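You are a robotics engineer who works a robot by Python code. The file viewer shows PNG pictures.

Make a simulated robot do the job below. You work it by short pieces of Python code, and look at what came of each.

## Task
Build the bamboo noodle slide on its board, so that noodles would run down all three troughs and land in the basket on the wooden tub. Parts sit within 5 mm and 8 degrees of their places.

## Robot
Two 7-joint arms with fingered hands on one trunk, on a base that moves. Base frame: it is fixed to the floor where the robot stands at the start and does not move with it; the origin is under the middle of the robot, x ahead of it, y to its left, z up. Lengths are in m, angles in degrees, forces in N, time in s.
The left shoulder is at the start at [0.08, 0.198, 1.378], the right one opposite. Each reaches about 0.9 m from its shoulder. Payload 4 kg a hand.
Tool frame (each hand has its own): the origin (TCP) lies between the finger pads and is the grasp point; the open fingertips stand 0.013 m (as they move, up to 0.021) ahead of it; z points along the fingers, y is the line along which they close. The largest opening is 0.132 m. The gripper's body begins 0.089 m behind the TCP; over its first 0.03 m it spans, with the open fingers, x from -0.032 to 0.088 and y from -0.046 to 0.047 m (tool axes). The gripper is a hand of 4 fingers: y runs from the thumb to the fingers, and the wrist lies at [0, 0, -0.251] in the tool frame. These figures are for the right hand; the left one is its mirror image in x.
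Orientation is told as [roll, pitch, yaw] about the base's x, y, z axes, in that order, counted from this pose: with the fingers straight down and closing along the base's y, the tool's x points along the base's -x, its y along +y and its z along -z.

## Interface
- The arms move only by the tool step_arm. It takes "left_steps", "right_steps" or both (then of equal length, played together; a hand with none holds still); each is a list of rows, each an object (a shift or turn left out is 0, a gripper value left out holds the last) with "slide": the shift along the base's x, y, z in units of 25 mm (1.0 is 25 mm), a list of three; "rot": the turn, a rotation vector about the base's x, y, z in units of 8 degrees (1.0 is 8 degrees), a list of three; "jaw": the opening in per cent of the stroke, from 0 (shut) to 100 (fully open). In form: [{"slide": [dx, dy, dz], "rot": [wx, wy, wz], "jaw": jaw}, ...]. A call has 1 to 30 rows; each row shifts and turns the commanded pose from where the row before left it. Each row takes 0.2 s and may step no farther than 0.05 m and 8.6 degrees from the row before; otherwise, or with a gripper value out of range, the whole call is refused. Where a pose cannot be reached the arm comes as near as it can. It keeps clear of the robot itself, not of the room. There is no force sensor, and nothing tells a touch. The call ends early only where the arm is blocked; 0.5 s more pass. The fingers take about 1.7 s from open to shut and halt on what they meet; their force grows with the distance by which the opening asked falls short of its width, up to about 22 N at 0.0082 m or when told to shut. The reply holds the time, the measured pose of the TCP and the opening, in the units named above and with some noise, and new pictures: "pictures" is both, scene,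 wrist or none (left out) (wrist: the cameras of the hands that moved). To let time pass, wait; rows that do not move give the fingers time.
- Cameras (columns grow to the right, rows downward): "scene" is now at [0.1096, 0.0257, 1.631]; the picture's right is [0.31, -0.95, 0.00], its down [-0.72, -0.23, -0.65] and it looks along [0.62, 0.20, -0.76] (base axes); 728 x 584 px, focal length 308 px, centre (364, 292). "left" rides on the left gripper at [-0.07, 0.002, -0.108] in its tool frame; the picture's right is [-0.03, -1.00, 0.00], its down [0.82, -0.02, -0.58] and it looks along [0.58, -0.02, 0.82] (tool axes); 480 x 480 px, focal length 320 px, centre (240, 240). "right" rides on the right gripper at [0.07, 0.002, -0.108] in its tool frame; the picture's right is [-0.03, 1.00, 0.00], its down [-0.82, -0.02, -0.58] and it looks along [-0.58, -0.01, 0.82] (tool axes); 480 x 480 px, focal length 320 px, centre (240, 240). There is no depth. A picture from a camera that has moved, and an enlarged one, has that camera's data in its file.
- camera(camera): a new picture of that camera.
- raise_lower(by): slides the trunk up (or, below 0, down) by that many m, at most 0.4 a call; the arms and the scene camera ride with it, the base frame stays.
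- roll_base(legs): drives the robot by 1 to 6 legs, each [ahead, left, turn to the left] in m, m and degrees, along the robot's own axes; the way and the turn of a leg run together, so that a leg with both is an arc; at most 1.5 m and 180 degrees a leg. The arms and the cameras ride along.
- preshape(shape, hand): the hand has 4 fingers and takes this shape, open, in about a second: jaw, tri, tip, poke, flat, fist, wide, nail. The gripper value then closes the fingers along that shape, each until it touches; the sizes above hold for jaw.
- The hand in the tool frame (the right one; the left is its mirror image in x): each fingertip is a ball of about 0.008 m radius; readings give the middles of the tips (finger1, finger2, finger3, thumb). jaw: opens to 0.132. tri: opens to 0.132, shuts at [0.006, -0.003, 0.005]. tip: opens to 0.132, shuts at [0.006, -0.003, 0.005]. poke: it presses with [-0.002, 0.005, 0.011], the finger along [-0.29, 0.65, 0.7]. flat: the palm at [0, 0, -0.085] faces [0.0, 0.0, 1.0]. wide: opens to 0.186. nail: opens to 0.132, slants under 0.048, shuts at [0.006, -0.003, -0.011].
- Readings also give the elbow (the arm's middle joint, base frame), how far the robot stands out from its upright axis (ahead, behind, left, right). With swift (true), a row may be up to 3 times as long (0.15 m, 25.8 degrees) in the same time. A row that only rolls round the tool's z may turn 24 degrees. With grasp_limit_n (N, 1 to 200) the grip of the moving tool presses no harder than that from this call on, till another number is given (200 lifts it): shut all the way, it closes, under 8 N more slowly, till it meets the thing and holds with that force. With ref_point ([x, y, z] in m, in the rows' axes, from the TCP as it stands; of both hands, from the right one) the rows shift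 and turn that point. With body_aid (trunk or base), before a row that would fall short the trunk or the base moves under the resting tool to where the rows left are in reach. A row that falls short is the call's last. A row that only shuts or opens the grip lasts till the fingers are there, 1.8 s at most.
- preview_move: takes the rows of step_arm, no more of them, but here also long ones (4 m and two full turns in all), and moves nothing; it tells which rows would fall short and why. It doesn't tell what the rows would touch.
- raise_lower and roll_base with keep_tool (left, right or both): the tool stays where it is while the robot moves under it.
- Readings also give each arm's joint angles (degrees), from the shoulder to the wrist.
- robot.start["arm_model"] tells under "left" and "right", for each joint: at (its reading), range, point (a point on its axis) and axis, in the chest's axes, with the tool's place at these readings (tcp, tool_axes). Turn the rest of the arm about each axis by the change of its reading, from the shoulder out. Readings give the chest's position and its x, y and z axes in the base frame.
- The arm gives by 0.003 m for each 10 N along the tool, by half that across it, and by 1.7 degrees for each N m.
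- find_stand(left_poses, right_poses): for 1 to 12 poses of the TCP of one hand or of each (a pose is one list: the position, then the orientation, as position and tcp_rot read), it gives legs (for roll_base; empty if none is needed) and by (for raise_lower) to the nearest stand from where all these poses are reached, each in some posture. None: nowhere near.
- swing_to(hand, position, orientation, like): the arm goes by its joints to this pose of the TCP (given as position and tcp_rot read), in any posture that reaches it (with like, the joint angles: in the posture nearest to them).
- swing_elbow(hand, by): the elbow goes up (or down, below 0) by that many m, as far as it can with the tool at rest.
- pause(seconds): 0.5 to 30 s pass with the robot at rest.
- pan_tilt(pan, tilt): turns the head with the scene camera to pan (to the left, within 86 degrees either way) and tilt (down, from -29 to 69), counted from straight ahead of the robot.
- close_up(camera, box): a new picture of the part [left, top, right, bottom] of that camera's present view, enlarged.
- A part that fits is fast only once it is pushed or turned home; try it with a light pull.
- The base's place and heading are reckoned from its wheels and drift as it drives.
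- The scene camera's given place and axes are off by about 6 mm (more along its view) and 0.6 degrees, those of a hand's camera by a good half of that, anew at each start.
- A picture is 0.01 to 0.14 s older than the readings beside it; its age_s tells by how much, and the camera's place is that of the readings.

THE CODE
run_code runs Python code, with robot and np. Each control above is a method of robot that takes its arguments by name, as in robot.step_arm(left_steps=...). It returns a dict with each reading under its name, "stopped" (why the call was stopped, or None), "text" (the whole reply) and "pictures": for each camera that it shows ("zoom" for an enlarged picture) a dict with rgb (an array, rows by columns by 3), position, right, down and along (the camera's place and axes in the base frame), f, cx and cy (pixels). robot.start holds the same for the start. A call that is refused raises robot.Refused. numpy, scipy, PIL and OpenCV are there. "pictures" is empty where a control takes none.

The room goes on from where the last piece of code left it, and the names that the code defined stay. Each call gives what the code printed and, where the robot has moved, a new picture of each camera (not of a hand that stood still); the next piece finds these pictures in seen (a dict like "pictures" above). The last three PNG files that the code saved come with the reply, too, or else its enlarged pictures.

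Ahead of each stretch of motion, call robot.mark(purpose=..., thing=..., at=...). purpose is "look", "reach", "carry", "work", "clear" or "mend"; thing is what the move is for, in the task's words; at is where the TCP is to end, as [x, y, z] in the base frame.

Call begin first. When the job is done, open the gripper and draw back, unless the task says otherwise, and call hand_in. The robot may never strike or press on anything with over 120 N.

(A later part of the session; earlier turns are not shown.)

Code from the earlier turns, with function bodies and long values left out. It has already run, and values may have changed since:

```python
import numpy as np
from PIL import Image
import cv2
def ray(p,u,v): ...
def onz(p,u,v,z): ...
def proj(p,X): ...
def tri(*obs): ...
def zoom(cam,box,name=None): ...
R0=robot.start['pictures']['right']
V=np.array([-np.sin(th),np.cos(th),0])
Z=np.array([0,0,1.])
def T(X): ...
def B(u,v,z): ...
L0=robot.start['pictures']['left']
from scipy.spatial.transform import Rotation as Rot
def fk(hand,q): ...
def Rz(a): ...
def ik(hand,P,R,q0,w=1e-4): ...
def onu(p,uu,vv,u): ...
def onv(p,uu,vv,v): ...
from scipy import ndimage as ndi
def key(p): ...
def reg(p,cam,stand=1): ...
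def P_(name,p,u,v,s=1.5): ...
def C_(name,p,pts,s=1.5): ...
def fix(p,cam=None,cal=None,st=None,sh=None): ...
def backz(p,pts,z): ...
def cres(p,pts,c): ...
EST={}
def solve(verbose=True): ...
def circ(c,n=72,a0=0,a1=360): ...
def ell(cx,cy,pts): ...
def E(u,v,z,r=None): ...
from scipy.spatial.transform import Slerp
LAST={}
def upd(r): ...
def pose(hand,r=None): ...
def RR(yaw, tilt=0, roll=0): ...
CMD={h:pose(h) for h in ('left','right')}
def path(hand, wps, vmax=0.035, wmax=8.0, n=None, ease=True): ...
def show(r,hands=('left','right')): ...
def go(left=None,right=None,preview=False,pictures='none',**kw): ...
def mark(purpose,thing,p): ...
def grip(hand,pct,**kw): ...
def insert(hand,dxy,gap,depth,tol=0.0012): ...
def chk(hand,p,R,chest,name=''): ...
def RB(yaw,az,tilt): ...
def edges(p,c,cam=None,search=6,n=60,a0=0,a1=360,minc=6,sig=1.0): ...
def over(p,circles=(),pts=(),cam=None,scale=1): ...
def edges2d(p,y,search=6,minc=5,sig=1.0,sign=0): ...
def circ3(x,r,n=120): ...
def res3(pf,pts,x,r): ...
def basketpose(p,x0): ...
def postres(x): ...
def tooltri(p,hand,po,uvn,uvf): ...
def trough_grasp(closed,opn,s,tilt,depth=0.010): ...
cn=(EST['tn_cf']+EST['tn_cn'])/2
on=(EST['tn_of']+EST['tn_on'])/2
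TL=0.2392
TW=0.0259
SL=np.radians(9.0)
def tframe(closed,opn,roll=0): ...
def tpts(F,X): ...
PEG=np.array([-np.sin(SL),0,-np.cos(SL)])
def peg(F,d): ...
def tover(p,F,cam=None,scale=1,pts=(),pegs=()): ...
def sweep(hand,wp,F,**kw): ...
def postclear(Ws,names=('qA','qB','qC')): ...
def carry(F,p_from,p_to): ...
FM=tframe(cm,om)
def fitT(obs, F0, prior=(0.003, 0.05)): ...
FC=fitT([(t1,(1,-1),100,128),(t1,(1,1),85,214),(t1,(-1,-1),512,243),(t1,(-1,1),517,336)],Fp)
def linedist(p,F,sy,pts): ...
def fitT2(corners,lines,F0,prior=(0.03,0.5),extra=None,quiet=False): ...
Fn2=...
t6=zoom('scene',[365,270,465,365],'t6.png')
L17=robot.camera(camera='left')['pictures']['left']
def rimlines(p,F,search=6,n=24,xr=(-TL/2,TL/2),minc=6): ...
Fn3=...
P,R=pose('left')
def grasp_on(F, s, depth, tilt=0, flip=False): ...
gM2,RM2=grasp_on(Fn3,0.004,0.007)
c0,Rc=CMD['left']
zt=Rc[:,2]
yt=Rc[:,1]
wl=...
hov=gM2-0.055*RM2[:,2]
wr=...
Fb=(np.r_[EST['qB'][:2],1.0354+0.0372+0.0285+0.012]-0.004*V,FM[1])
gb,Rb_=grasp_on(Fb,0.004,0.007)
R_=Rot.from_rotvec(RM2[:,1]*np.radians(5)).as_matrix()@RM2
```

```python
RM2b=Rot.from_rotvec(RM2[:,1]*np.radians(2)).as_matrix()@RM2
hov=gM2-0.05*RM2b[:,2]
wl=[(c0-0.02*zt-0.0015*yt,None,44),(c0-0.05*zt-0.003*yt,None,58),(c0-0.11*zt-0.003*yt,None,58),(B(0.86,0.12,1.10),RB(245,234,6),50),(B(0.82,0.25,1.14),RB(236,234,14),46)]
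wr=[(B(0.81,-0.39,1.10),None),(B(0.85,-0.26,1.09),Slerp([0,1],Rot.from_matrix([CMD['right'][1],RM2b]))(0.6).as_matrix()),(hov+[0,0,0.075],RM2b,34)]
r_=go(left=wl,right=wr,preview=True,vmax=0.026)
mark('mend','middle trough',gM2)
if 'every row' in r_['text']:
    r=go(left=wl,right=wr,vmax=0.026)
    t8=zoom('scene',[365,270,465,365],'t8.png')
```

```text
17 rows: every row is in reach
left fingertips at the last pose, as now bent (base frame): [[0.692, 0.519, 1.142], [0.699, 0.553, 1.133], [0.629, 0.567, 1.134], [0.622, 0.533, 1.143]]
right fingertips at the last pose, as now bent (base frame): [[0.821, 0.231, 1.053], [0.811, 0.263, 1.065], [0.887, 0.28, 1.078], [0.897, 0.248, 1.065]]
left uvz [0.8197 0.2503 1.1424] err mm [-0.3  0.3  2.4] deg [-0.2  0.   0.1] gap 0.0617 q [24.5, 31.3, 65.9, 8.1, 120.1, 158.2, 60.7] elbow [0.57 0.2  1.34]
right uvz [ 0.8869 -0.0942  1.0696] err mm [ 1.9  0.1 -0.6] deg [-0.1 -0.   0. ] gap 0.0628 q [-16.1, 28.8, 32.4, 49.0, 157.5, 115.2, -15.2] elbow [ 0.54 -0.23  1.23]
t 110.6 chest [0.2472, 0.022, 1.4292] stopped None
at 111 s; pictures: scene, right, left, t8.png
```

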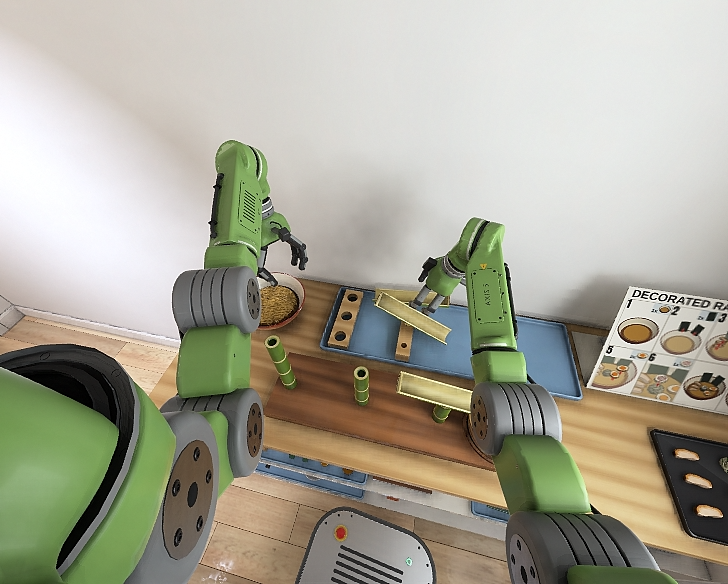

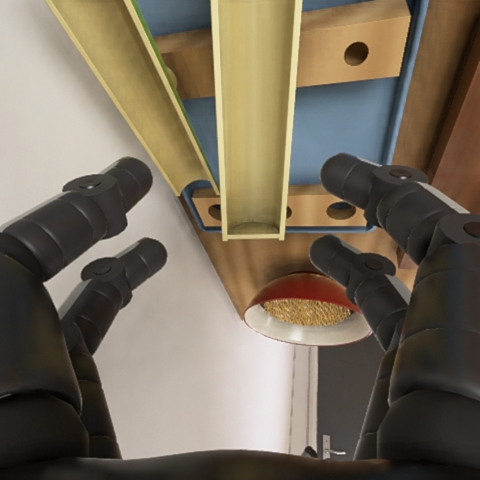

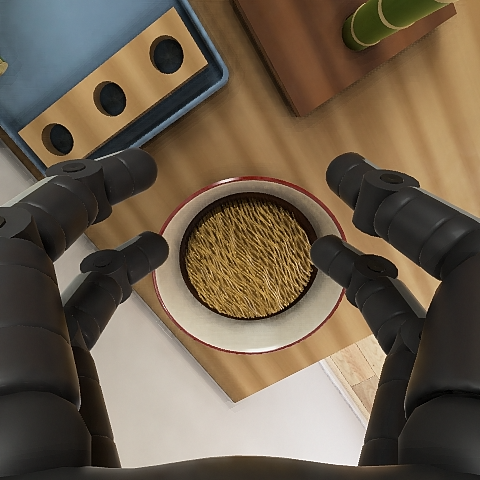

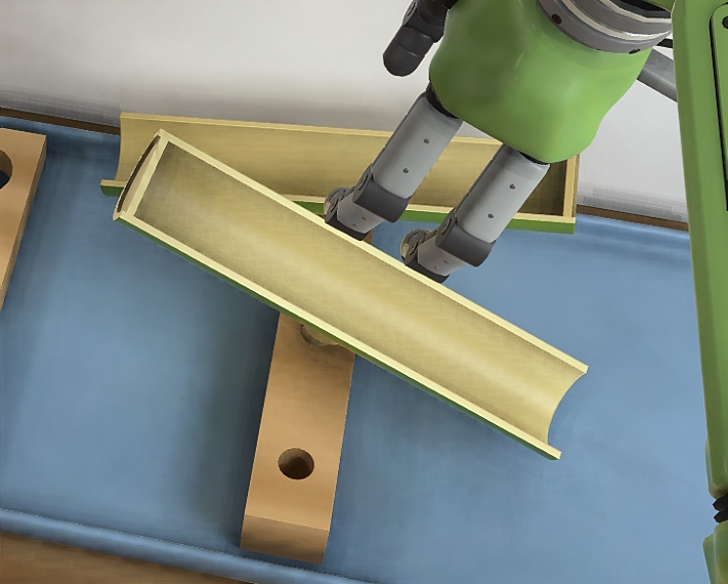

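```python
reg(t8,'scene');R18=seen['right'];reg(R18,'right');u1=zoom('right',[195,160,315,280])
r=upd(robot.raise_lower(by=-0.075))
for h in CMD: CMD[h]=(CMD[h][0]+[0,0,-0.075],CMD[h][1])
show(r)
R19=robot.camera(camera='right')['pictures']['right'];reg(R19,'right');u2=zoom('right',[175,230,325,380])
Image.fromarray(np.hstack([u1['rgb'],u2['rgb'],tover(R19,Fn3)])).save('o1.png')
```

```text
left uvz [0.8212 0.2494 1.0664] err mm [ 1.2 -0.6  1.4] deg [-0.3  0.1 -0.1] gap 0.0617 q [24.5, 31.2, 65.5, 8.6, 120.1, 158.2, 60.7] elbow [0.57 0.19 1.27]
right uvz [ 0.8848 -0.0935  0.9953] err mm [-0.2  0.8  0.1] deg [-0.1 -0.1  0. ] gap 0.0628 q [-16.1, 29.0, 31.9, 49.3, 157.6, 115.0, -15.2] elbow [ 0.54 -0.23  1.16]
t 112.1 chest [0.249, 0.0226, 1.3558] stopped None
at 112 s; pictures: scene, right, left, o1.png
```

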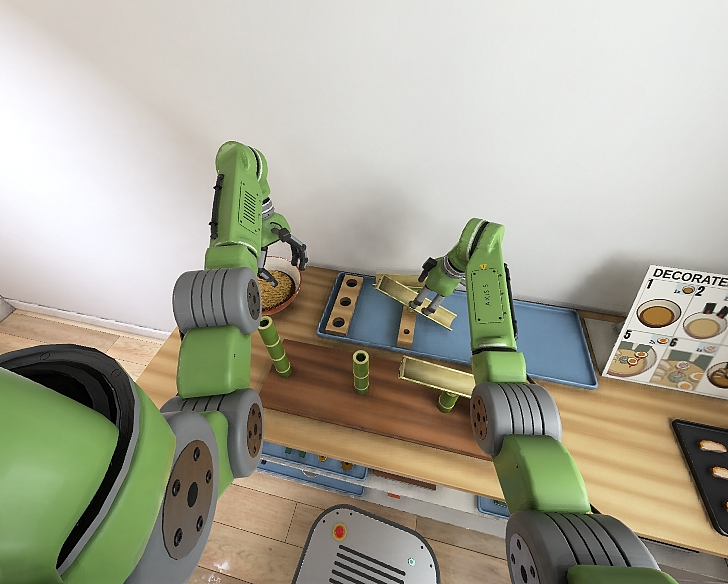

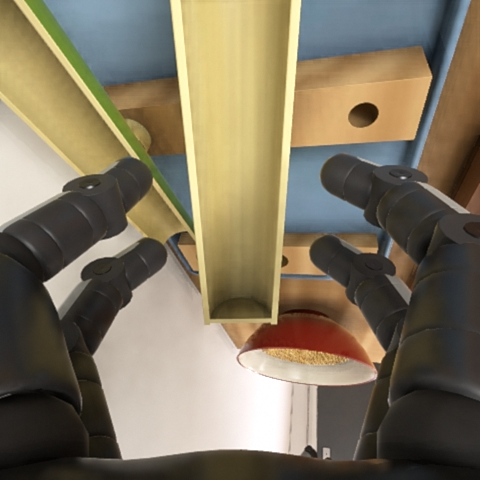

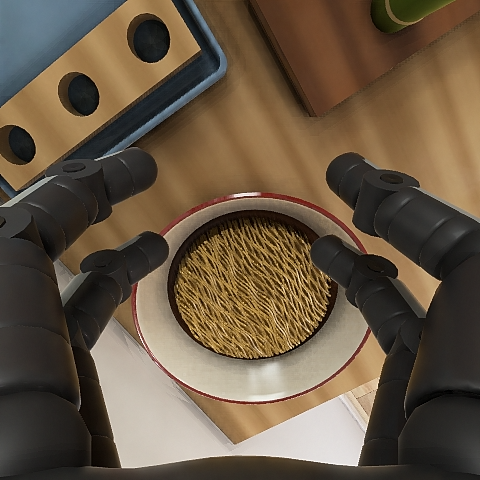

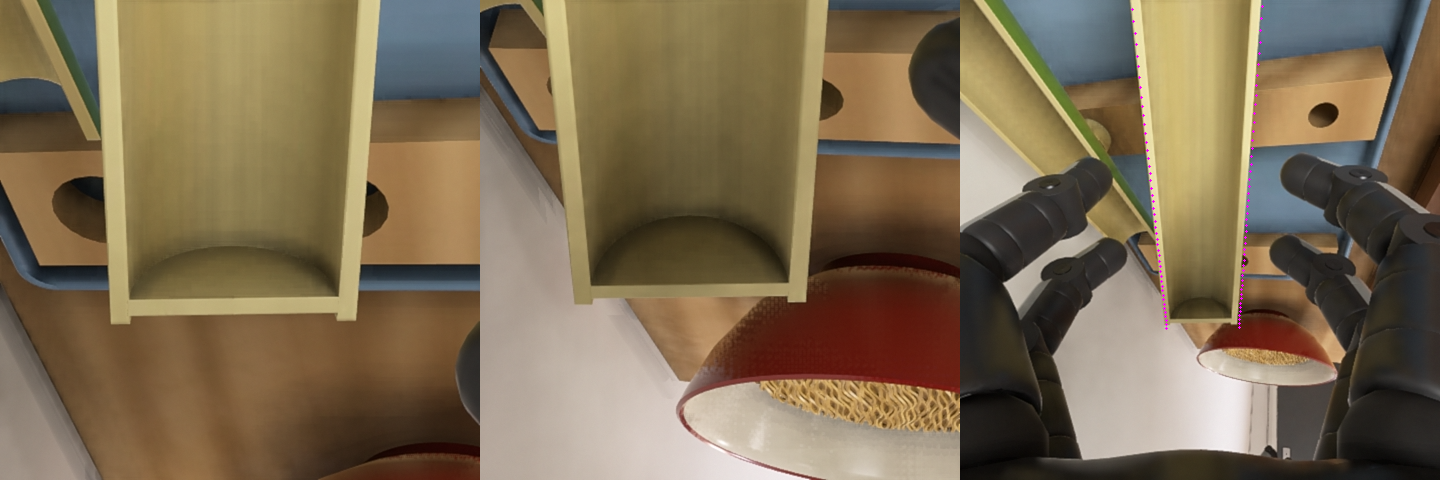

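```python
ls=rimlines(R19,Fn3,search=5,xr=(-0.04,0.03))
Fn4=fitT2([(t8,(-1,-1),588,367,2),(t8,(-1,1),560,458,2),(t8,(1,-1),161,129,2),(t8,(1,1),118,217,2),(u1,(1,-1),111,324,2.5),(u1,(1,1),356,320,2.5),(u2,(1,-1),574-480,304,2.5),(u2,(1,1),806-480,302,2.5)],
   [(R19,-1,[(170,0)],1),(R19,1,[(302,0)],1),(R18,-1,[(210,0)],1),(R18,1,[(303,0)],1)],Fn3)
print('origin',T(Fn4[0]),T(Fn3[0]))
gM2,RM2=grasp_on(Fn4,0.004,0.007);RM2b=Rot.from_rotvec(RM2[:,1]*np.radians(1.5)).as_matrix()@RM2
print(T(gM2),T(RM2b[:,2]))
r_=go(right=[(gM2,RM2b,33)],preview=True,vmax=0.014)
```

```text
collar [ 0.9034 -0.0717  0.9135] tip [ 0.9088 -0.0664  0.886 ] heading -7.1 slope 21.3 peg lean [10.8 10.7] res [ 0.3 -0.7 -0.2  0.1 -0.6  0.1  0.3  0.1  0.8 -1.3 -0.5 -0.6  0.4  1.1
 -1.1  0.9  0.2  0.6 -1.7 -0.1] sd [0.2 0.4 0.5] [0.4 0.7 0.3]
origin [ 0.8958 -0.0825  0.9484] [ 0.8945 -0.0829  0.9492]
[ 0.8967 -0.0781  0.948 ] [ 0.2064  0.3106 -0.9279]
5 rows: every row is in reach
right fingertips at the last pose, as now bent (base frame): [[0.825, 0.251, 0.93], [0.817, 0.284, 0.942], [0.893, 0.3, 0.954], [0.902, 0.268, 0.941]]
at 112 s; pictures: scene
```

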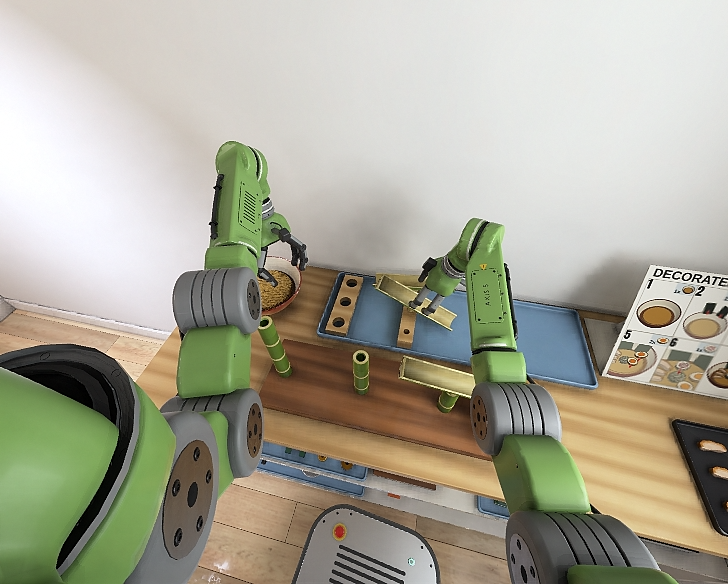

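```python
r=go(right=[(gM2-B(0.0005,0.0005,0.0),RM2b,33)],vmax=0.014)
P,R=pose('right');tips=P+np.array(r['right_fingertips'])@R.T
print('tips in trough frame',((tips-Fn4[0])@Fn4[1]).round(4))
R20=robot.camera(camera='right')['pictures']['right'];reg(R20,'right')
Image.fromarray(tover(R20,Fn4,scale=2)).save('o1.png')
```

```text
right uvz [ 0.8973 -0.0773  0.9474] err mm [ 1.1  1.4 -0.6] deg [0.2 0.1 0. ] gap 0.0624 q [-17.5, 34.1, 23.3, 44.3, 163.0, 103.3, -9.8] elbow [ 0.54 -0.22  1.16]
t 113.3 chest [0.2492, 0.023, 1.3558] stopped None
tips in trough frame [[-0.0127  0.0385 -0.008 ]
 [ 0.0224  0.0387 -0.0089]
 [ 0.0222 -0.0398 -0.0087]
 [-0.0132 -0.04   -0.0093]]
at 113 s; pictures: scene, right, o1.png
```

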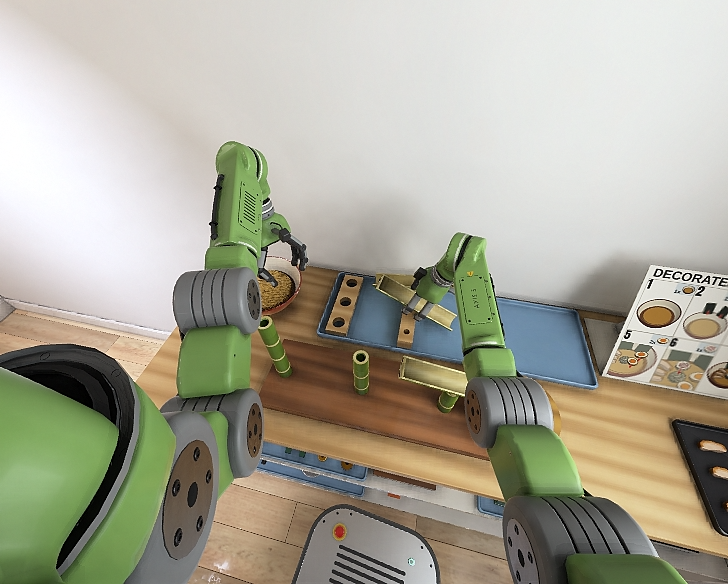

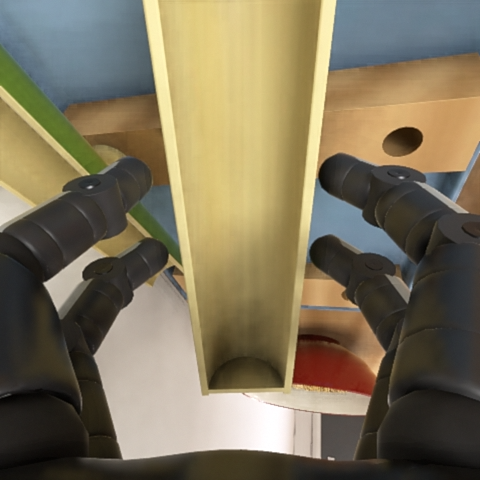

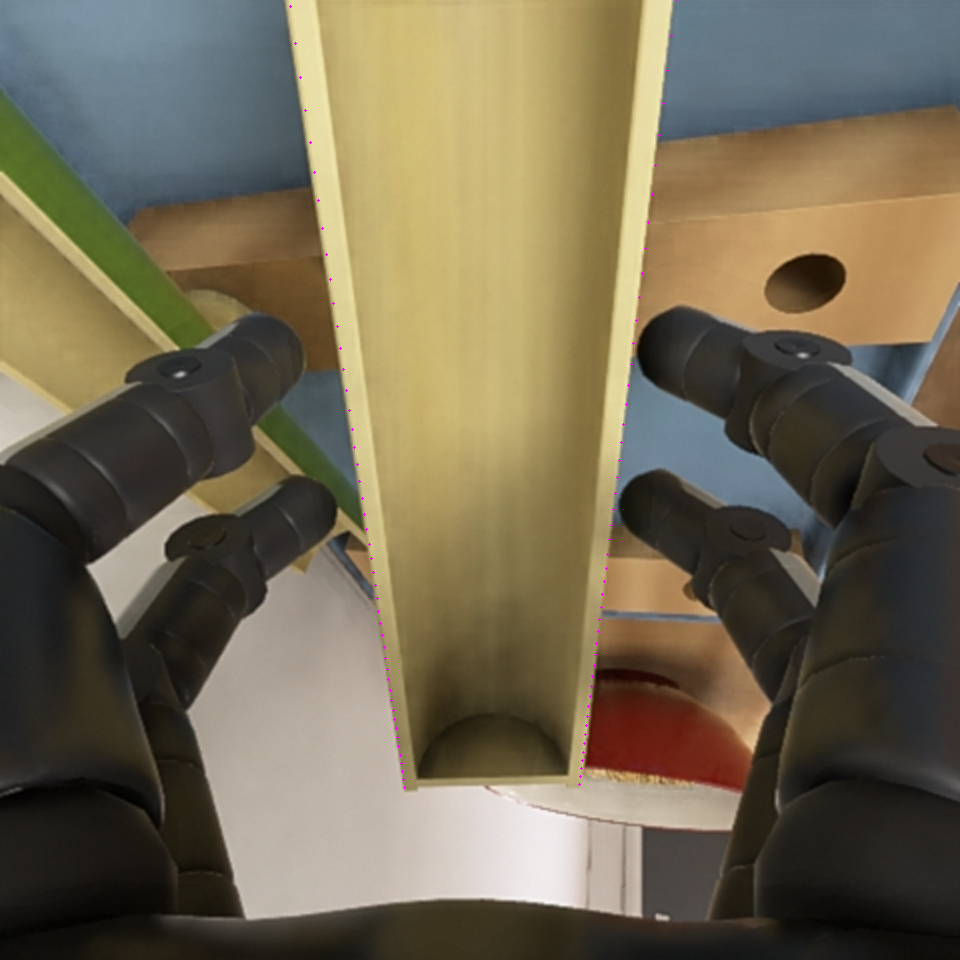

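```python
rr=robot.camera(camera='right');print([k for k in rr if k!='pictures'],rr['text'][:300])
def camR(p):
    R=np.stack([p['right'],p['down'],p['along']],1);a,_,b=np.linalg.svd(R);return a@b
def mount(p,po): return po[1].T@(p['position']-po[0]),po[1].T@camR(p)
MO={'right':mount(R0,pose('right',robot.start)),'left':mount(L0,pose('left',robot.start))}
print(MO['right'][0],MO['left'][0],mount(R20,pose('right'))[0])
def toolpose(p,hand):
    R=camR(p)@MO[hand][1].T;return p['position']-R@MO[hand][0],R
P,R=toolpose(rr['pictures']['right'],'right');print(T(P),T(pose('right')[0]))
tips=P+np.array(LAST['right_fingertips'])@R.T;print(((tips-Fn4[0])@Fn4[1]).round(4));print(proj(fix(R20),tips))
```

```text
['stopped', 'text', 'taken'] taken
[ 0.0679  0.0027 -0.1059] [-0.0693  0.0018 -0.1084] [ 0.0697 -0.0008 -0.1084]
[ 0.8995 -0.0802  0.9497] [ 0.8973 -0.0773  0.9474]
[[-0.0144  0.0354 -0.0053]
 [ 0.0207  0.0357 -0.0061]
 [ 0.0208 -0.0428 -0.0062]
 [-0.0147 -0.0431 -0.0068]]
[[338.0958 175.4698]
 [326.109  250.4697]
 [146.5321 253.865 ]
 [129.0359 177.2517]]
at 113 s; pictures: none, as the robot has not moved
```

```python
MO['right']=(np.array([0.0698,0.002,-0.108]),MO['right'][1]);MO['left']=(np.array([-0.0698,0.002,-0.108]),MO['left'][1])
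def fresh(hand):
    p=robot.camera(camera=hand)['pictures'][hand];reg(p,hand);return p,toolpose(p,hand)
r=go(right=[(CMD['right'][0]+0.0024*Fn4[1][:,1]+0.0013*Fn4[1][:,2],None,31)],n=1)
p,(P,R)=fresh('right');tips=P+np.array(r['right_fingertips'])@R.T;tf=(tips-Fn4[0])@Fn4[1];print(tf.round(4))
if abs(tf[:,1].mean())<0.002:
    r=grip('right',23.3,grasp_limit_n=14);print(r['right_fingertips'])
R21,poseM2=fresh('right');u3=zoom('right',[170,280,320,430])
Image.fromarray(np.hstack([tover(p,Fn4),tover(R21,Fn4),tover(u3,Fn4)])).save('o1.png')
```

```text
right uvz [ 0.8957 -0.0781  0.9475] err mm [ 2.1  0.5 -1.3] deg [ 0.2 -0.  -0. ] gap 0.0512 q [-17.5, 33.1, 23.9, 45.1, 162.7, 103.8, -9.9] elbow [ 0.54 -0.23  1.15]
t 114.0 chest [0.2489, 0.0227, 1.3558] stopped None
[[-0.0147  0.0331 -0.0057]
 [ 0.0211  0.0327 -0.0062]
 [ 0.0204 -0.0312 -0.0068]
 [-0.0154 -0.0327 -0.0058]]
grip 0.0444 t 115.2 [ 0.8964 -0.0779  0.9471] None
[[0.0187, 0.0296, 0.0052], [-0.0175, 0.0301, 0.0051], [-0.0176, -0.03, 0.0047], [0.0176, -0.029, 0.0053]]
at 115 s; pictures: scene, right, o1.png
```

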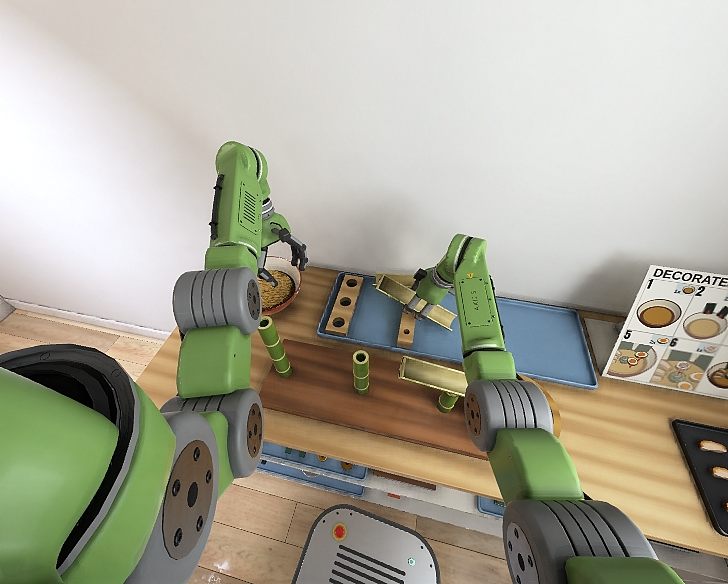

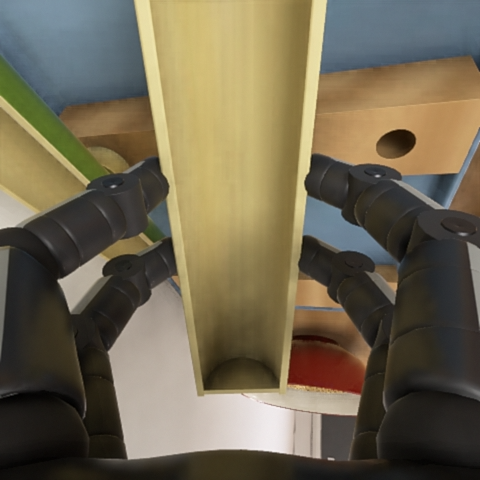

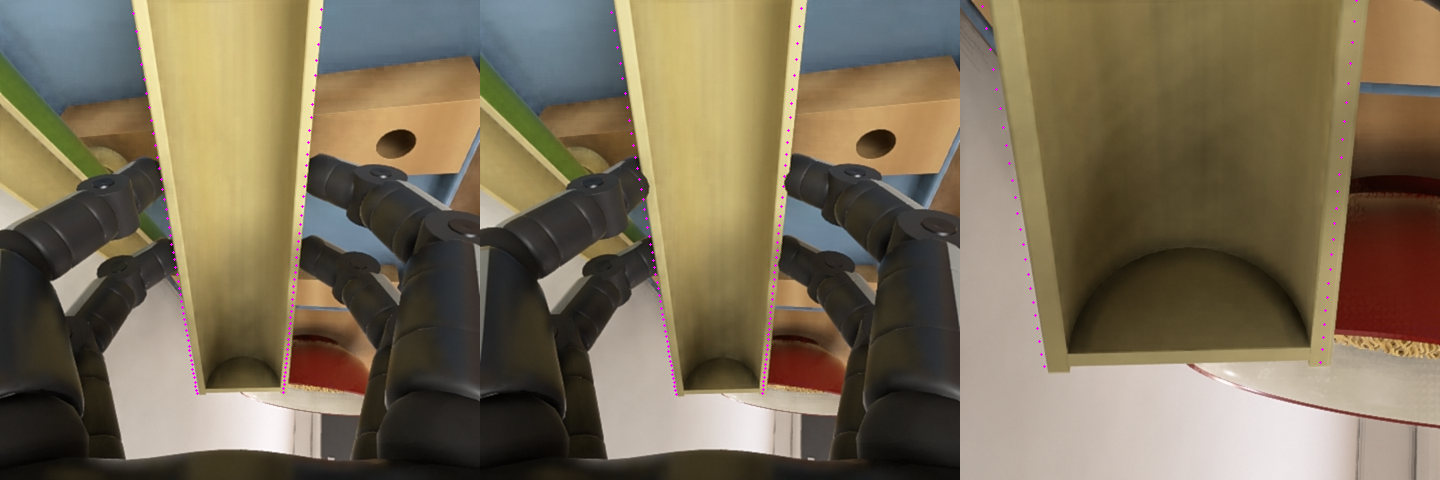

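```python
def place_pose(F,po,Ft_R,post,clear):
    # tool pose that puts the trough upright with its peg tip 'clear' above the post's top face
    Q=Ft_R@F[1].T;tip=peg(F,0.04);tgt=np.r_[post[:2],post[2]+0.0007+clear]
    return tgt+Q@(po[0]-tip),Q@po[1]
e_=Rz(0.45)@(V*np.cos(SL)+Z*np.sin(SL));z_=Z-(Z@e_)*e_;z_/=np.linalg.norm(z_);RT=np.c_[e_,np.cross(z_,e_),z_]
Fh=(Fn4[0]+0.001*Fn4[1][:,1],Fn4[1]);qB=EST['qB'][:3].copy()
pB_,RB_=place_pose(Fh,poseM2,RT,qB,0.012);print(T(pB_),T(RB_[:,2]))
c0,Rc=CMD['right'];ax=-Fh[1]@PEG;sl=Slerp([0,1],Rot.from_matrix([Rc,RB_]))
wp=[(c0+0.016*ax,None),(c0+0.03*ax+[0,0,0.025],sl(0.2).as_matrix()),(B(0.84,-0.055,1.085),sl(0.8).as_matrix()),(B(0.74,-0.012,1.122),RB_),(pB_+B(0,0,0.001),RB_)]
Ws=sweep('right',wp,Fh,vmax=0.022);postclear(Ws)
rimC=tpts(FC,np.array([[x_,y_,0] for x_ in np.linspace(-TL/2,TL/2,30) for y_ in (-TW,0,TW)]))
print('to trough C',min(np.linalg.norm(W[:,None]-rimC[None],axis=2).min() for W in Ws))
r_=go(right=wp,preview=True,vmax=0.022)
```

```text
[0.6516 0.017  1.1115] [-0.0039  0.1366 -0.9906]
qA min clearance 0.066 at row 17 of 18
qB min clearance 0.009 at row 17 of 18
qC min clearance 0.117 at row 17 of 18
to trough C 0.04564467995499287
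18 rows: every row is in reach
right fingertips at the last pose, as now bent (base frame): [[0.575, 0.24, 1.104], [0.561, 0.272, 1.109], [0.616, 0.296, 1.108], [0.631, 0.263, 1.103]]
at 115 s; pictures: scene
```

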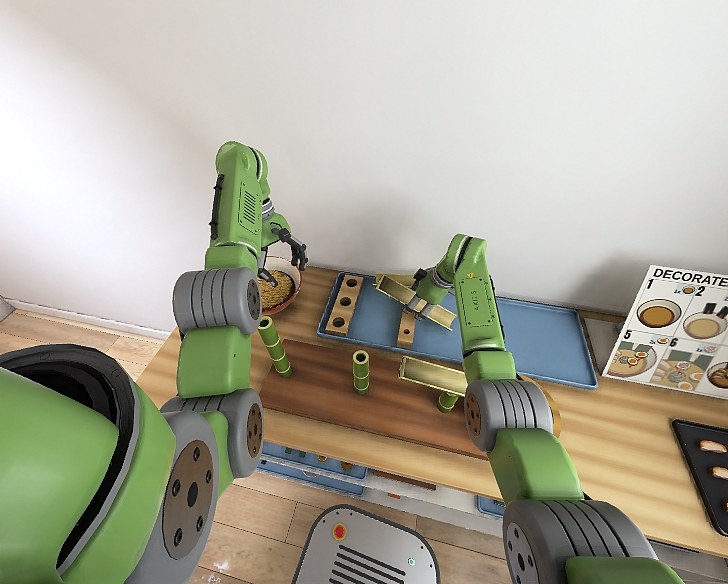

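```python
mark('carry','middle trough',pB_-[0,0,0.04])
r=go(right=wp[:2],vmax=0.014);print(r['right_fingertips'])
u4=zoom('right',[170,280,320,430])
g1_=cv2.cvtColor(u3['rgb'],cv2.COLOR_RGB2GRAY).astype(np.float32);g2_=cv2.cvtColor(u4['rgb'],cv2.COLOR_RGB2GRAY).astype(np.float32)
m=cv2.matchTemplate(g2_,g1_[230:362,110:350],cv2.TM_CCOEFF_NORMED);_,sc,_,loc=cv2.minMaxLoc(m);sh=np.array(loc)-[110,230];print('shift px',sh,sc)
if r['right_finger_gap']>0.041 and np.abs(sh).max()<20 and sc>0.6:
    r=go(right=wp[2:],vmax=0.024);print(r['right_fingertips'])
R22,po=fresh('right');u5=zoom('right',[170,280,320,430]);t9=zoom('scene',[300,305,450,425]);reg(t9,'scene')
Fp=carry(Fh,poseM2,po);print('pred',T(peg(Fp,0.0115)),T(peg(Fp,0.04)),'post',T(qB))
Image.fromarray(np.hstack([u3['rgb'],u4['rgb'],tover(u5,Fp)])).save('o1.png');Image.fromarray(tover(t9,Fp,pegs=(0.04,))).save('o2.png')
```

```text
right uvz [ 0.8894 -0.0819  1.0019] err mm [ 1.5  2.3 -0.8] deg [-0.1 -0.3  0.1] gap 0.0453 q [-17.9, 34.0, 30.3, 44.6, 154.6, 116.9, -16.5] elbow [ 0.55 -0.22  1.18]
t 116.7 chest [0.2489, 0.0229, 1.3558] stopped None
[[0.0187, 0.0296, 0.0052], [-0.0175, 0.0301, 0.0051], [-0.0176, -0.03, 0.0047], [0.018, -0.0307, 0.0054]]
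shift px [0 0] 0.9914289712905884
right uvz [0.6542 0.0176 1.1126] err mm [2.6 0.7 0.1] deg [-0.1 -0.2  0.3] gap 0.0453 q [-41.3, -2.6, 87.5, 37.3, 115.4, 161.2, -32.6] elbow [ 0.43 -0.18  1.23]
t 120.0 chest [0.2465, 0.0227, 1.3752] stopped None
[[0.0179, 0.0309, 0.0049], [-0.0175, 0.0301, 0.0051], [-0.0176, -0.03, 0.0047], [0.0174, -0.0301, 0.0053]]
pred [0.655  0.0168 1.0755] [0.655  0.0169 1.047 ] post [0.652  0.0178 1.0347]
at 120 s; pictures: scene, right, o1.png, o2.png
```

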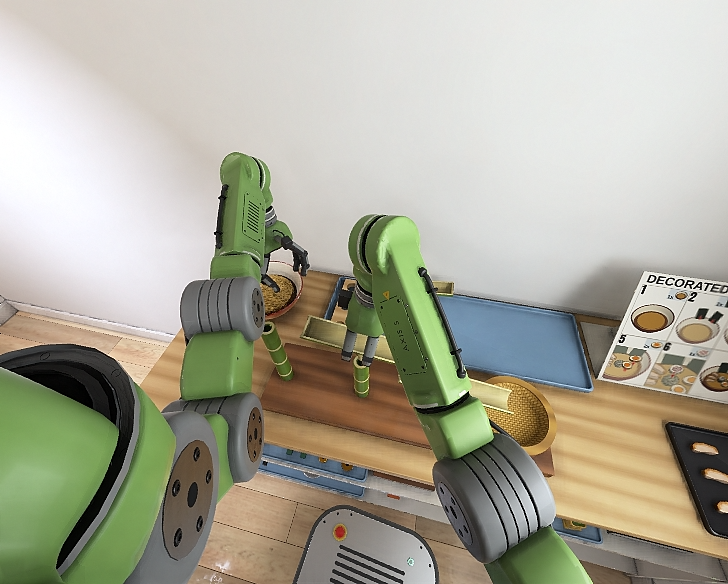

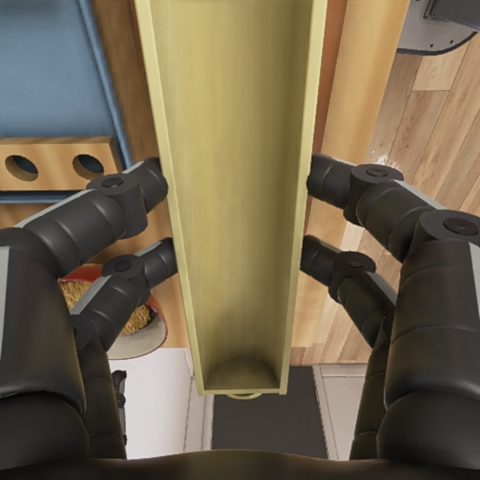

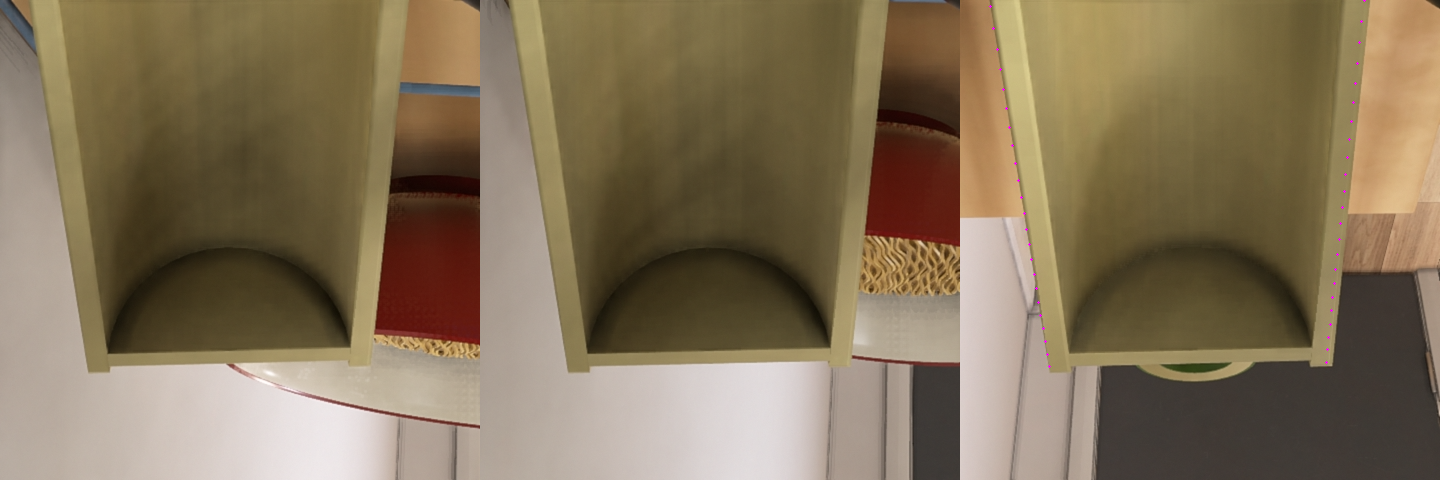

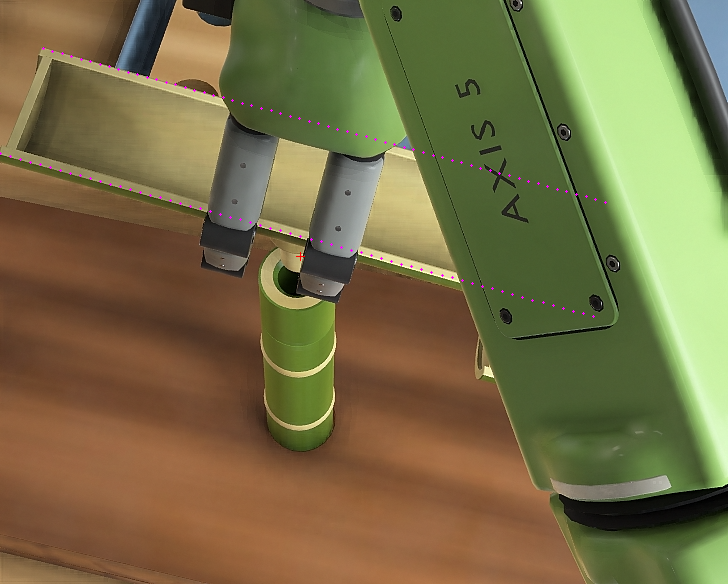

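```python
v1=zoom('scene',[340,342,385,378]);v2=zoom('scene',[295,305,355,355])
Fq=fitT2([(u5,(1,-1),1049-960,372,2),(u5,(1,1),1333-960,366,2),(t9,(1,-1),40,49,2),(t9,(1,1),1,152,2)],[(R22,-1,[(134,0)],1),(R22,1,[(327,0)],1),(t9,1,[(455,285)],2),(t9,-1,[(410,150)],2)],Fp,prior=(0.0015,0.015))
a=tover(v1,Fq,pegs=(0.04,))
for c,col in ((EST['qB'],(0,255,255)),(np.r_[peg(Fq,0.0385),0.0078],(255,0,0))):
    for q in proj(fix(v1),circ(c,40)): cv2.circle(a,(int(q[0]),int(q[1])),1,col,-1)
Image.fromarray(a).save('o1.png');Image.fromarray(tover(v2,Fq)).save('o2.png')
```

```text
collar [0.6547 0.017  1.0756] tip [0.6549 0.0173 1.0471] heading 0.9 slope 9.7 peg lean [0.4 0.7] res [ 1.4  0.2 -1.5  0.2  1.4 -0.3 -0.6  1.1 -0.9  0.3  2.2 -0. ] sd [0.2 0.5 0.4] [0.3 0.4 0.1]
at 120 s; pictures: o1.png, o2.png
```

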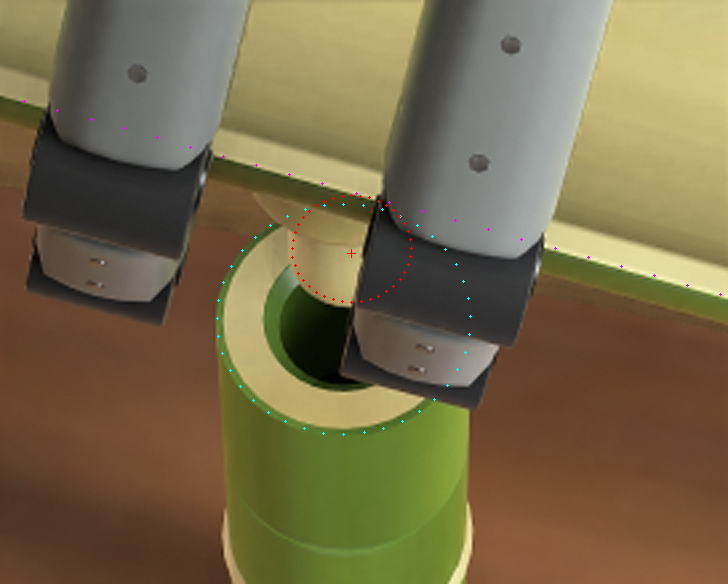

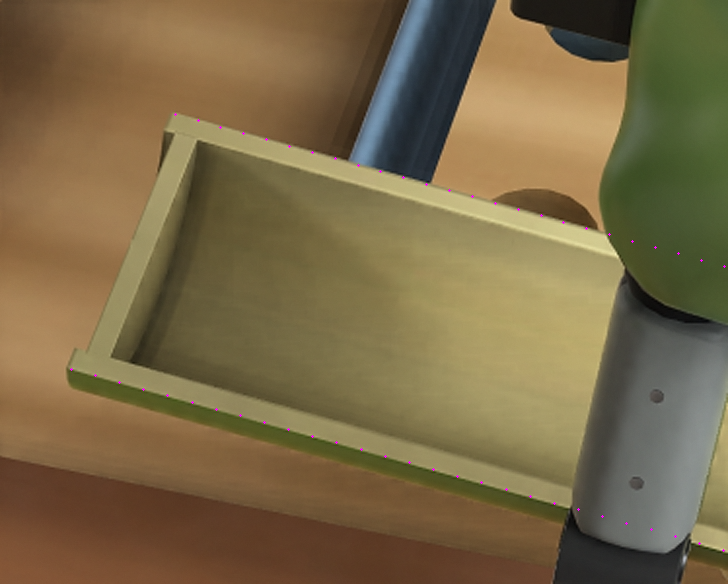

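```python
Fq=(Fq[0]+B(-0.0004,0.0005,0),Fq[1]);poQ=po
r=go(right=[(CMD['right'][0]+B(-0.0019,0,-0.009),None)],n=2)
p,po=fresh('right');Fp=carry(Fq,poQ,po);tip=peg(Fp,0.04);err=qB-tip;print('tip',T(tip),'err',T(err))
v1=zoom('scene',[340,342,385,378],'o1.png')
if np.linalg.norm(err[:2])<0.0022:
    dz=peg(Fp,0.0115)[2]-(qB[2]+0.0007);print(dz)
    c0=CMD['right'][0]+np.r_[err[:2]*0.6,0]
    r=go(right=[(c0+[0,0,-0.004],None),(c0+[0,0,-dz-0.0022],None)],vmax=0.008);print(r['right_fingertips'])
    p,po=fresh('right');Fp=carry(Fq,poQ,po);print('collar',T(peg(Fp,0.0115)))
    u6=zoom('right',[170,280,320,430]);Image.fromarray(np.hstack([u5['rgb'],u6['rgb']])).save('o2.png');zoom('scene',[330,335,400,390],'o3.png')
```

```text
right uvz [0.6513 0.0178 1.1035] err mm [ 1.6  0.8 -0. ] deg [-0.1 -0.1  0.3] gap 0.0453 q [-41.6, -3.5, 86.0, 39.5, 116.2, 160.4, -31.7] elbow [ 0.42 -0.18  1.22]
t 120.6 chest [0.2464, 0.0226, 1.3752] stopped None
tip [0.6515 0.021  1.039 ] err [ 0.0005 -0.0032 -0.0044]
at 121 s; pictures: scene, right, o1.png
```

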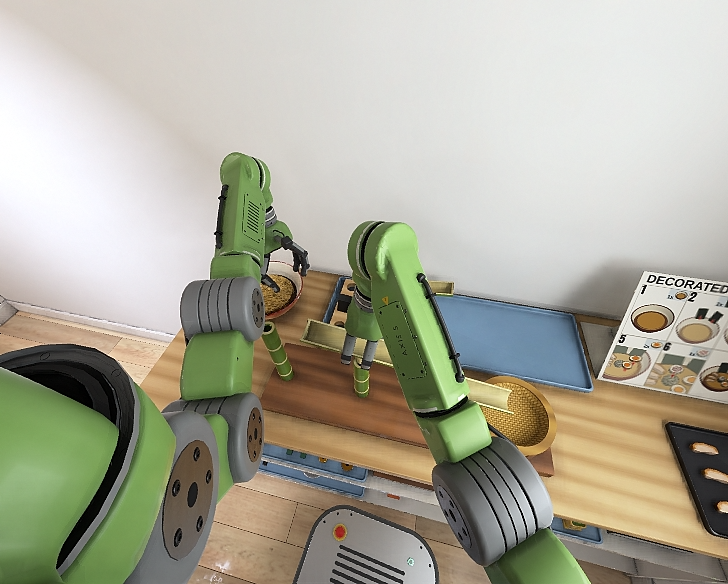

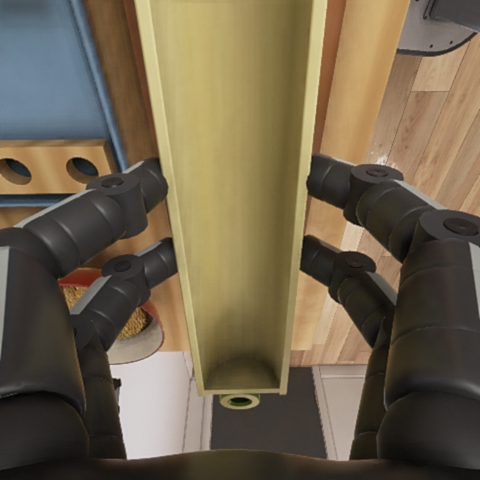

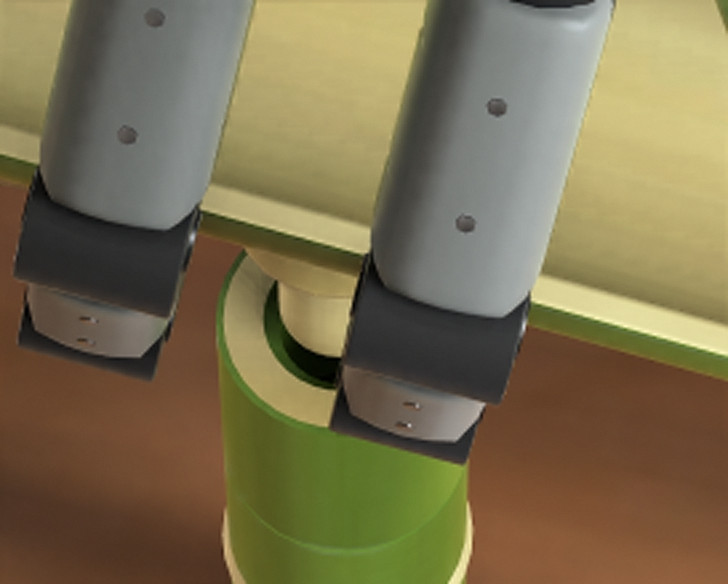

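```python
c0=CMD['right'][0]-0.0003*V
r=go(right=[(c0+[0,0,-0.0335],None)],vmax=0.008);print(r['right_fingertips'])
u6=zoom('right',[170,280,320,430]);Image.fromarray(np.hstack([u5['rgb'],u6['rgb']])).save('o2.png');w1=zoom('scene',[295,320,420,410],'o3.png')
```

```text
right uvz [0.6504 0.0177 1.0691] err mm [ 0.6  1.1 -0.9] deg [-0.1 -0.1  0.3] gap 0.0451 q [-41.6, -4.7, 78.1, 47.2, 120.1, 156.0, -27.9] elbow [ 0.42 -0.19  1.19]
t 122.1 chest [0.2462, 0.0225, 1.3753] stopped None
[[0.0182, 0.0302, 0.0048], [-0.0175, 0.0301, 0.0051], [-0.0176, -0.03, 0.0047], [0.0174, -0.0301, 0.0053]]
at 122 s; pictures: scene, right, o2.png, o3.png
```

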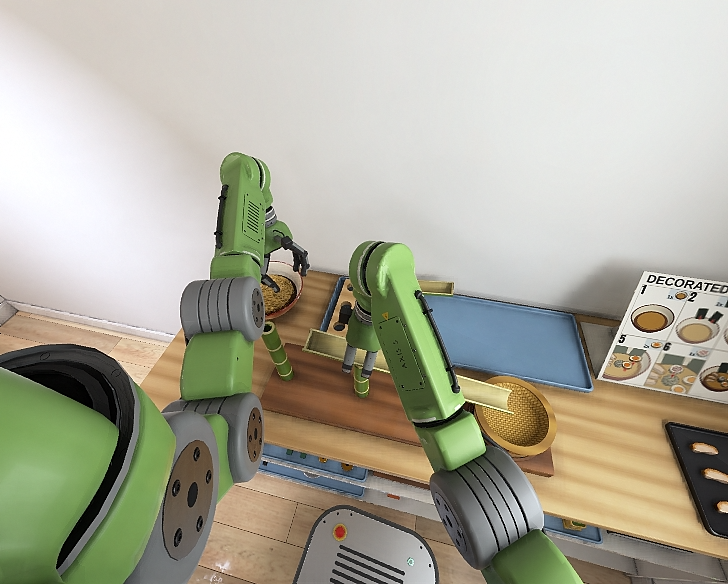

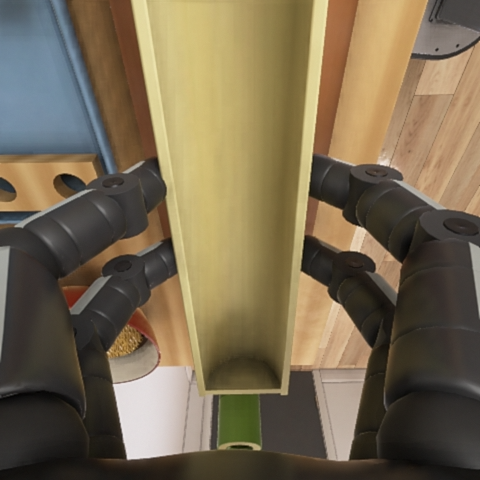

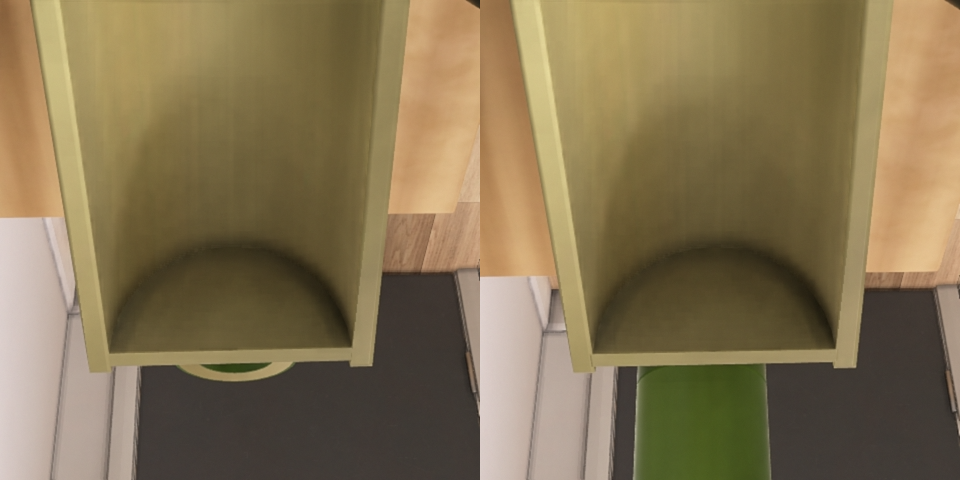

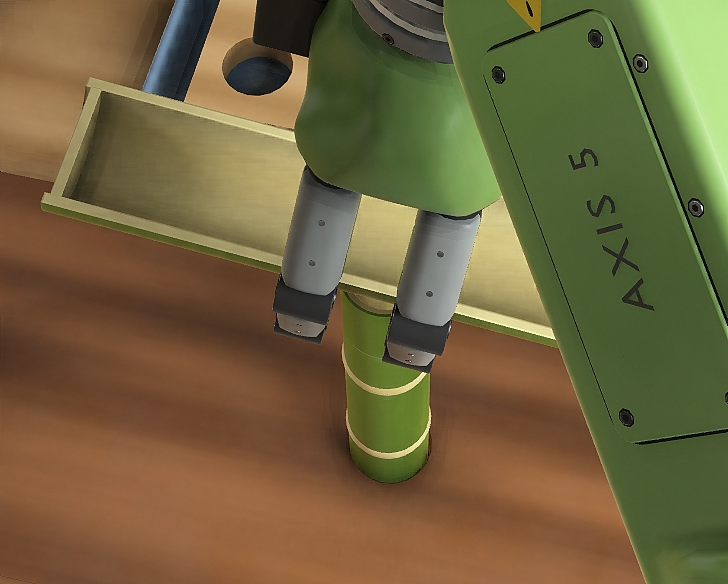

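```python
cf=(EST['tf_cf']+EST['tf_cn'])/2+B(-0.0012,-0.007,0);of=cf+(on-cn)
FF=tframe(cf,of);print(T(peg(FF,0.0115)))
def chk2(hand,p,R,chest,shift,name=''):
    chk(hand,p-shift,R,chest,name)
qA=EST['qA'][:3].copy()
for tl,ch in ((9,1.27),(10,1.29),(11,1.30)):
    g_,R_=grasp_on(FF,-0.005,0.0085,tl,flip=True);chk('left',g_,R_,ch,'pick tilt%d'%tl)
g_,R_=grasp_on(FF,-0.005,0.0085,10,flip=True)
pA_,RA_=place_pose(FF,(g_,R_),RT,qA,0.012);print(T(pA_),T(RA_[:,2]))
for du,dv in ((-0.14,0),(-0.17,0),(-0.20,0),(-0.23,0)):
    chk2('left',pA_,RA_,1.43,B(du,dv,0),'place %s'%((du,dv),))
```

```text
[ 0.9864 -0.0661  0.8936]
pick tilt9 left [ 0.987 -0.058  0.926] 1.27 err 0.0000 len 0.638 [ -7.  67.   2.  28. 154. 103. 161.] elbow [0.65 0.05 1.17]
pick tilt10 left [ 0.987 -0.058  0.926] 1.29 err 0.0000 len 0.638 [ -7.  64.   2.  29. 156. 100. 163.] elbow [0.64 0.05 1.18]
pick tilt11 left [ 0.987 -0.058  0.927] 1.3 err 0.0000 len 0.636 [ -8.  62.   3.  30. 156.  98. 164.] elbow [0.64 0.05 1.18]
[0.6499 0.2095 1.1707] [-0.1749  0.1527 -0.9727]
place (-0.14, 0) left [0.79  0.209 1.171] 1.43 err 0.0000 len 0.506 [ 11.  19.  87.   4.  96. 162. -82.] elbow [0.54 0.14 1.35]
place (-0.17, 0) left [0.82  0.209 1.171] 1.43 err 0.0000 len 0.536 [ 11.  28.  74.   7.  97. 162. -81.] elbow [0.56 0.14 1.35]
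place (-0.2, 0) left [0.85  0.209 1.171] 1.43 err 0.0000 len 0.566 [ 11.  38.  60.  11.  98. 161. -80.] elbow [0.59 0.14 1.35]
place (-0.23, 0) left [0.88  0.209 1.171] 1.43 err 0.0000 len 0.596 [ 10.  49.  40.  21.  96. 163. -82.] elbow [0.62 0.14 1.35]
at 122 s; pictures: none, as the robot has not moved
```

```python
mark('clear','middle trough',B(0.76,-0.42,1.09))
r=grip('right',37)
gF,RF=grasp_on(FF,-0.005,0.0085,10,flip=True)
drop=0.088
hovF=gF-0.045*RF[:,2]
cr=CMD['right'][0]
wr=[(cr+[0,0,0.035]-0.004*V,None),(B(0.675,-0.07,1.118),None),(B(0.73,-0.26,1.105),RR(90,0,6)),(B(0.76,-0.42,1.09),RR(90,0,4))]
wl=[(B(0.85,0.21,1.08),RB(242,234,9)),(B(0.93,0.08,1.08),Slerp([0,1],Rot.from_matrix([CMD['left'][1],RF]))(0.7).as_matrix()),(hovF+[0,0,drop]-B(0,-0.001,0.002),RF,47)]
r_=go(left=wl,right=wr,preview=True,vmax=0.034)
if 'every row' in r_['text'] and r['right_finger_gap']>0.06:
    mark('reach','last trough',gF)
    r=go(left=wl,right=wr,vmax=0.034)
    w2=zoom('scene',[280,300,560,470],'w2.png')
```

```text
grip 0.0676 t 123.5 [0.6504 0.0177 1.0686] None
16 rows: right hand would fall short: row 4, 5, 6, 7 (row 4: joint 3, 6 at its end (1 is at the shoulder); short by 0.011 m and 0.0 degrees; another posture of the arm reaches the last pose; with body_aid the robot looks for a place from which the rows are in reach)
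left fingertips at the last pose, as now bent (base frame): [[0.966, 0.329, 1.062], [0.952, 0.362, 1.057], [0.883, 0.33, 1.043], [0.897, 0.297, 1.049]]
right fingertips at the last pose, as now bent (base frame): [[0.832, -0.128, 1.082], [0.818, -0.094, 1.085], [0.896, -0.062, 1.085], [0.909, -0.095, 1.083]]
at 124 s; pictures: scene, right
```

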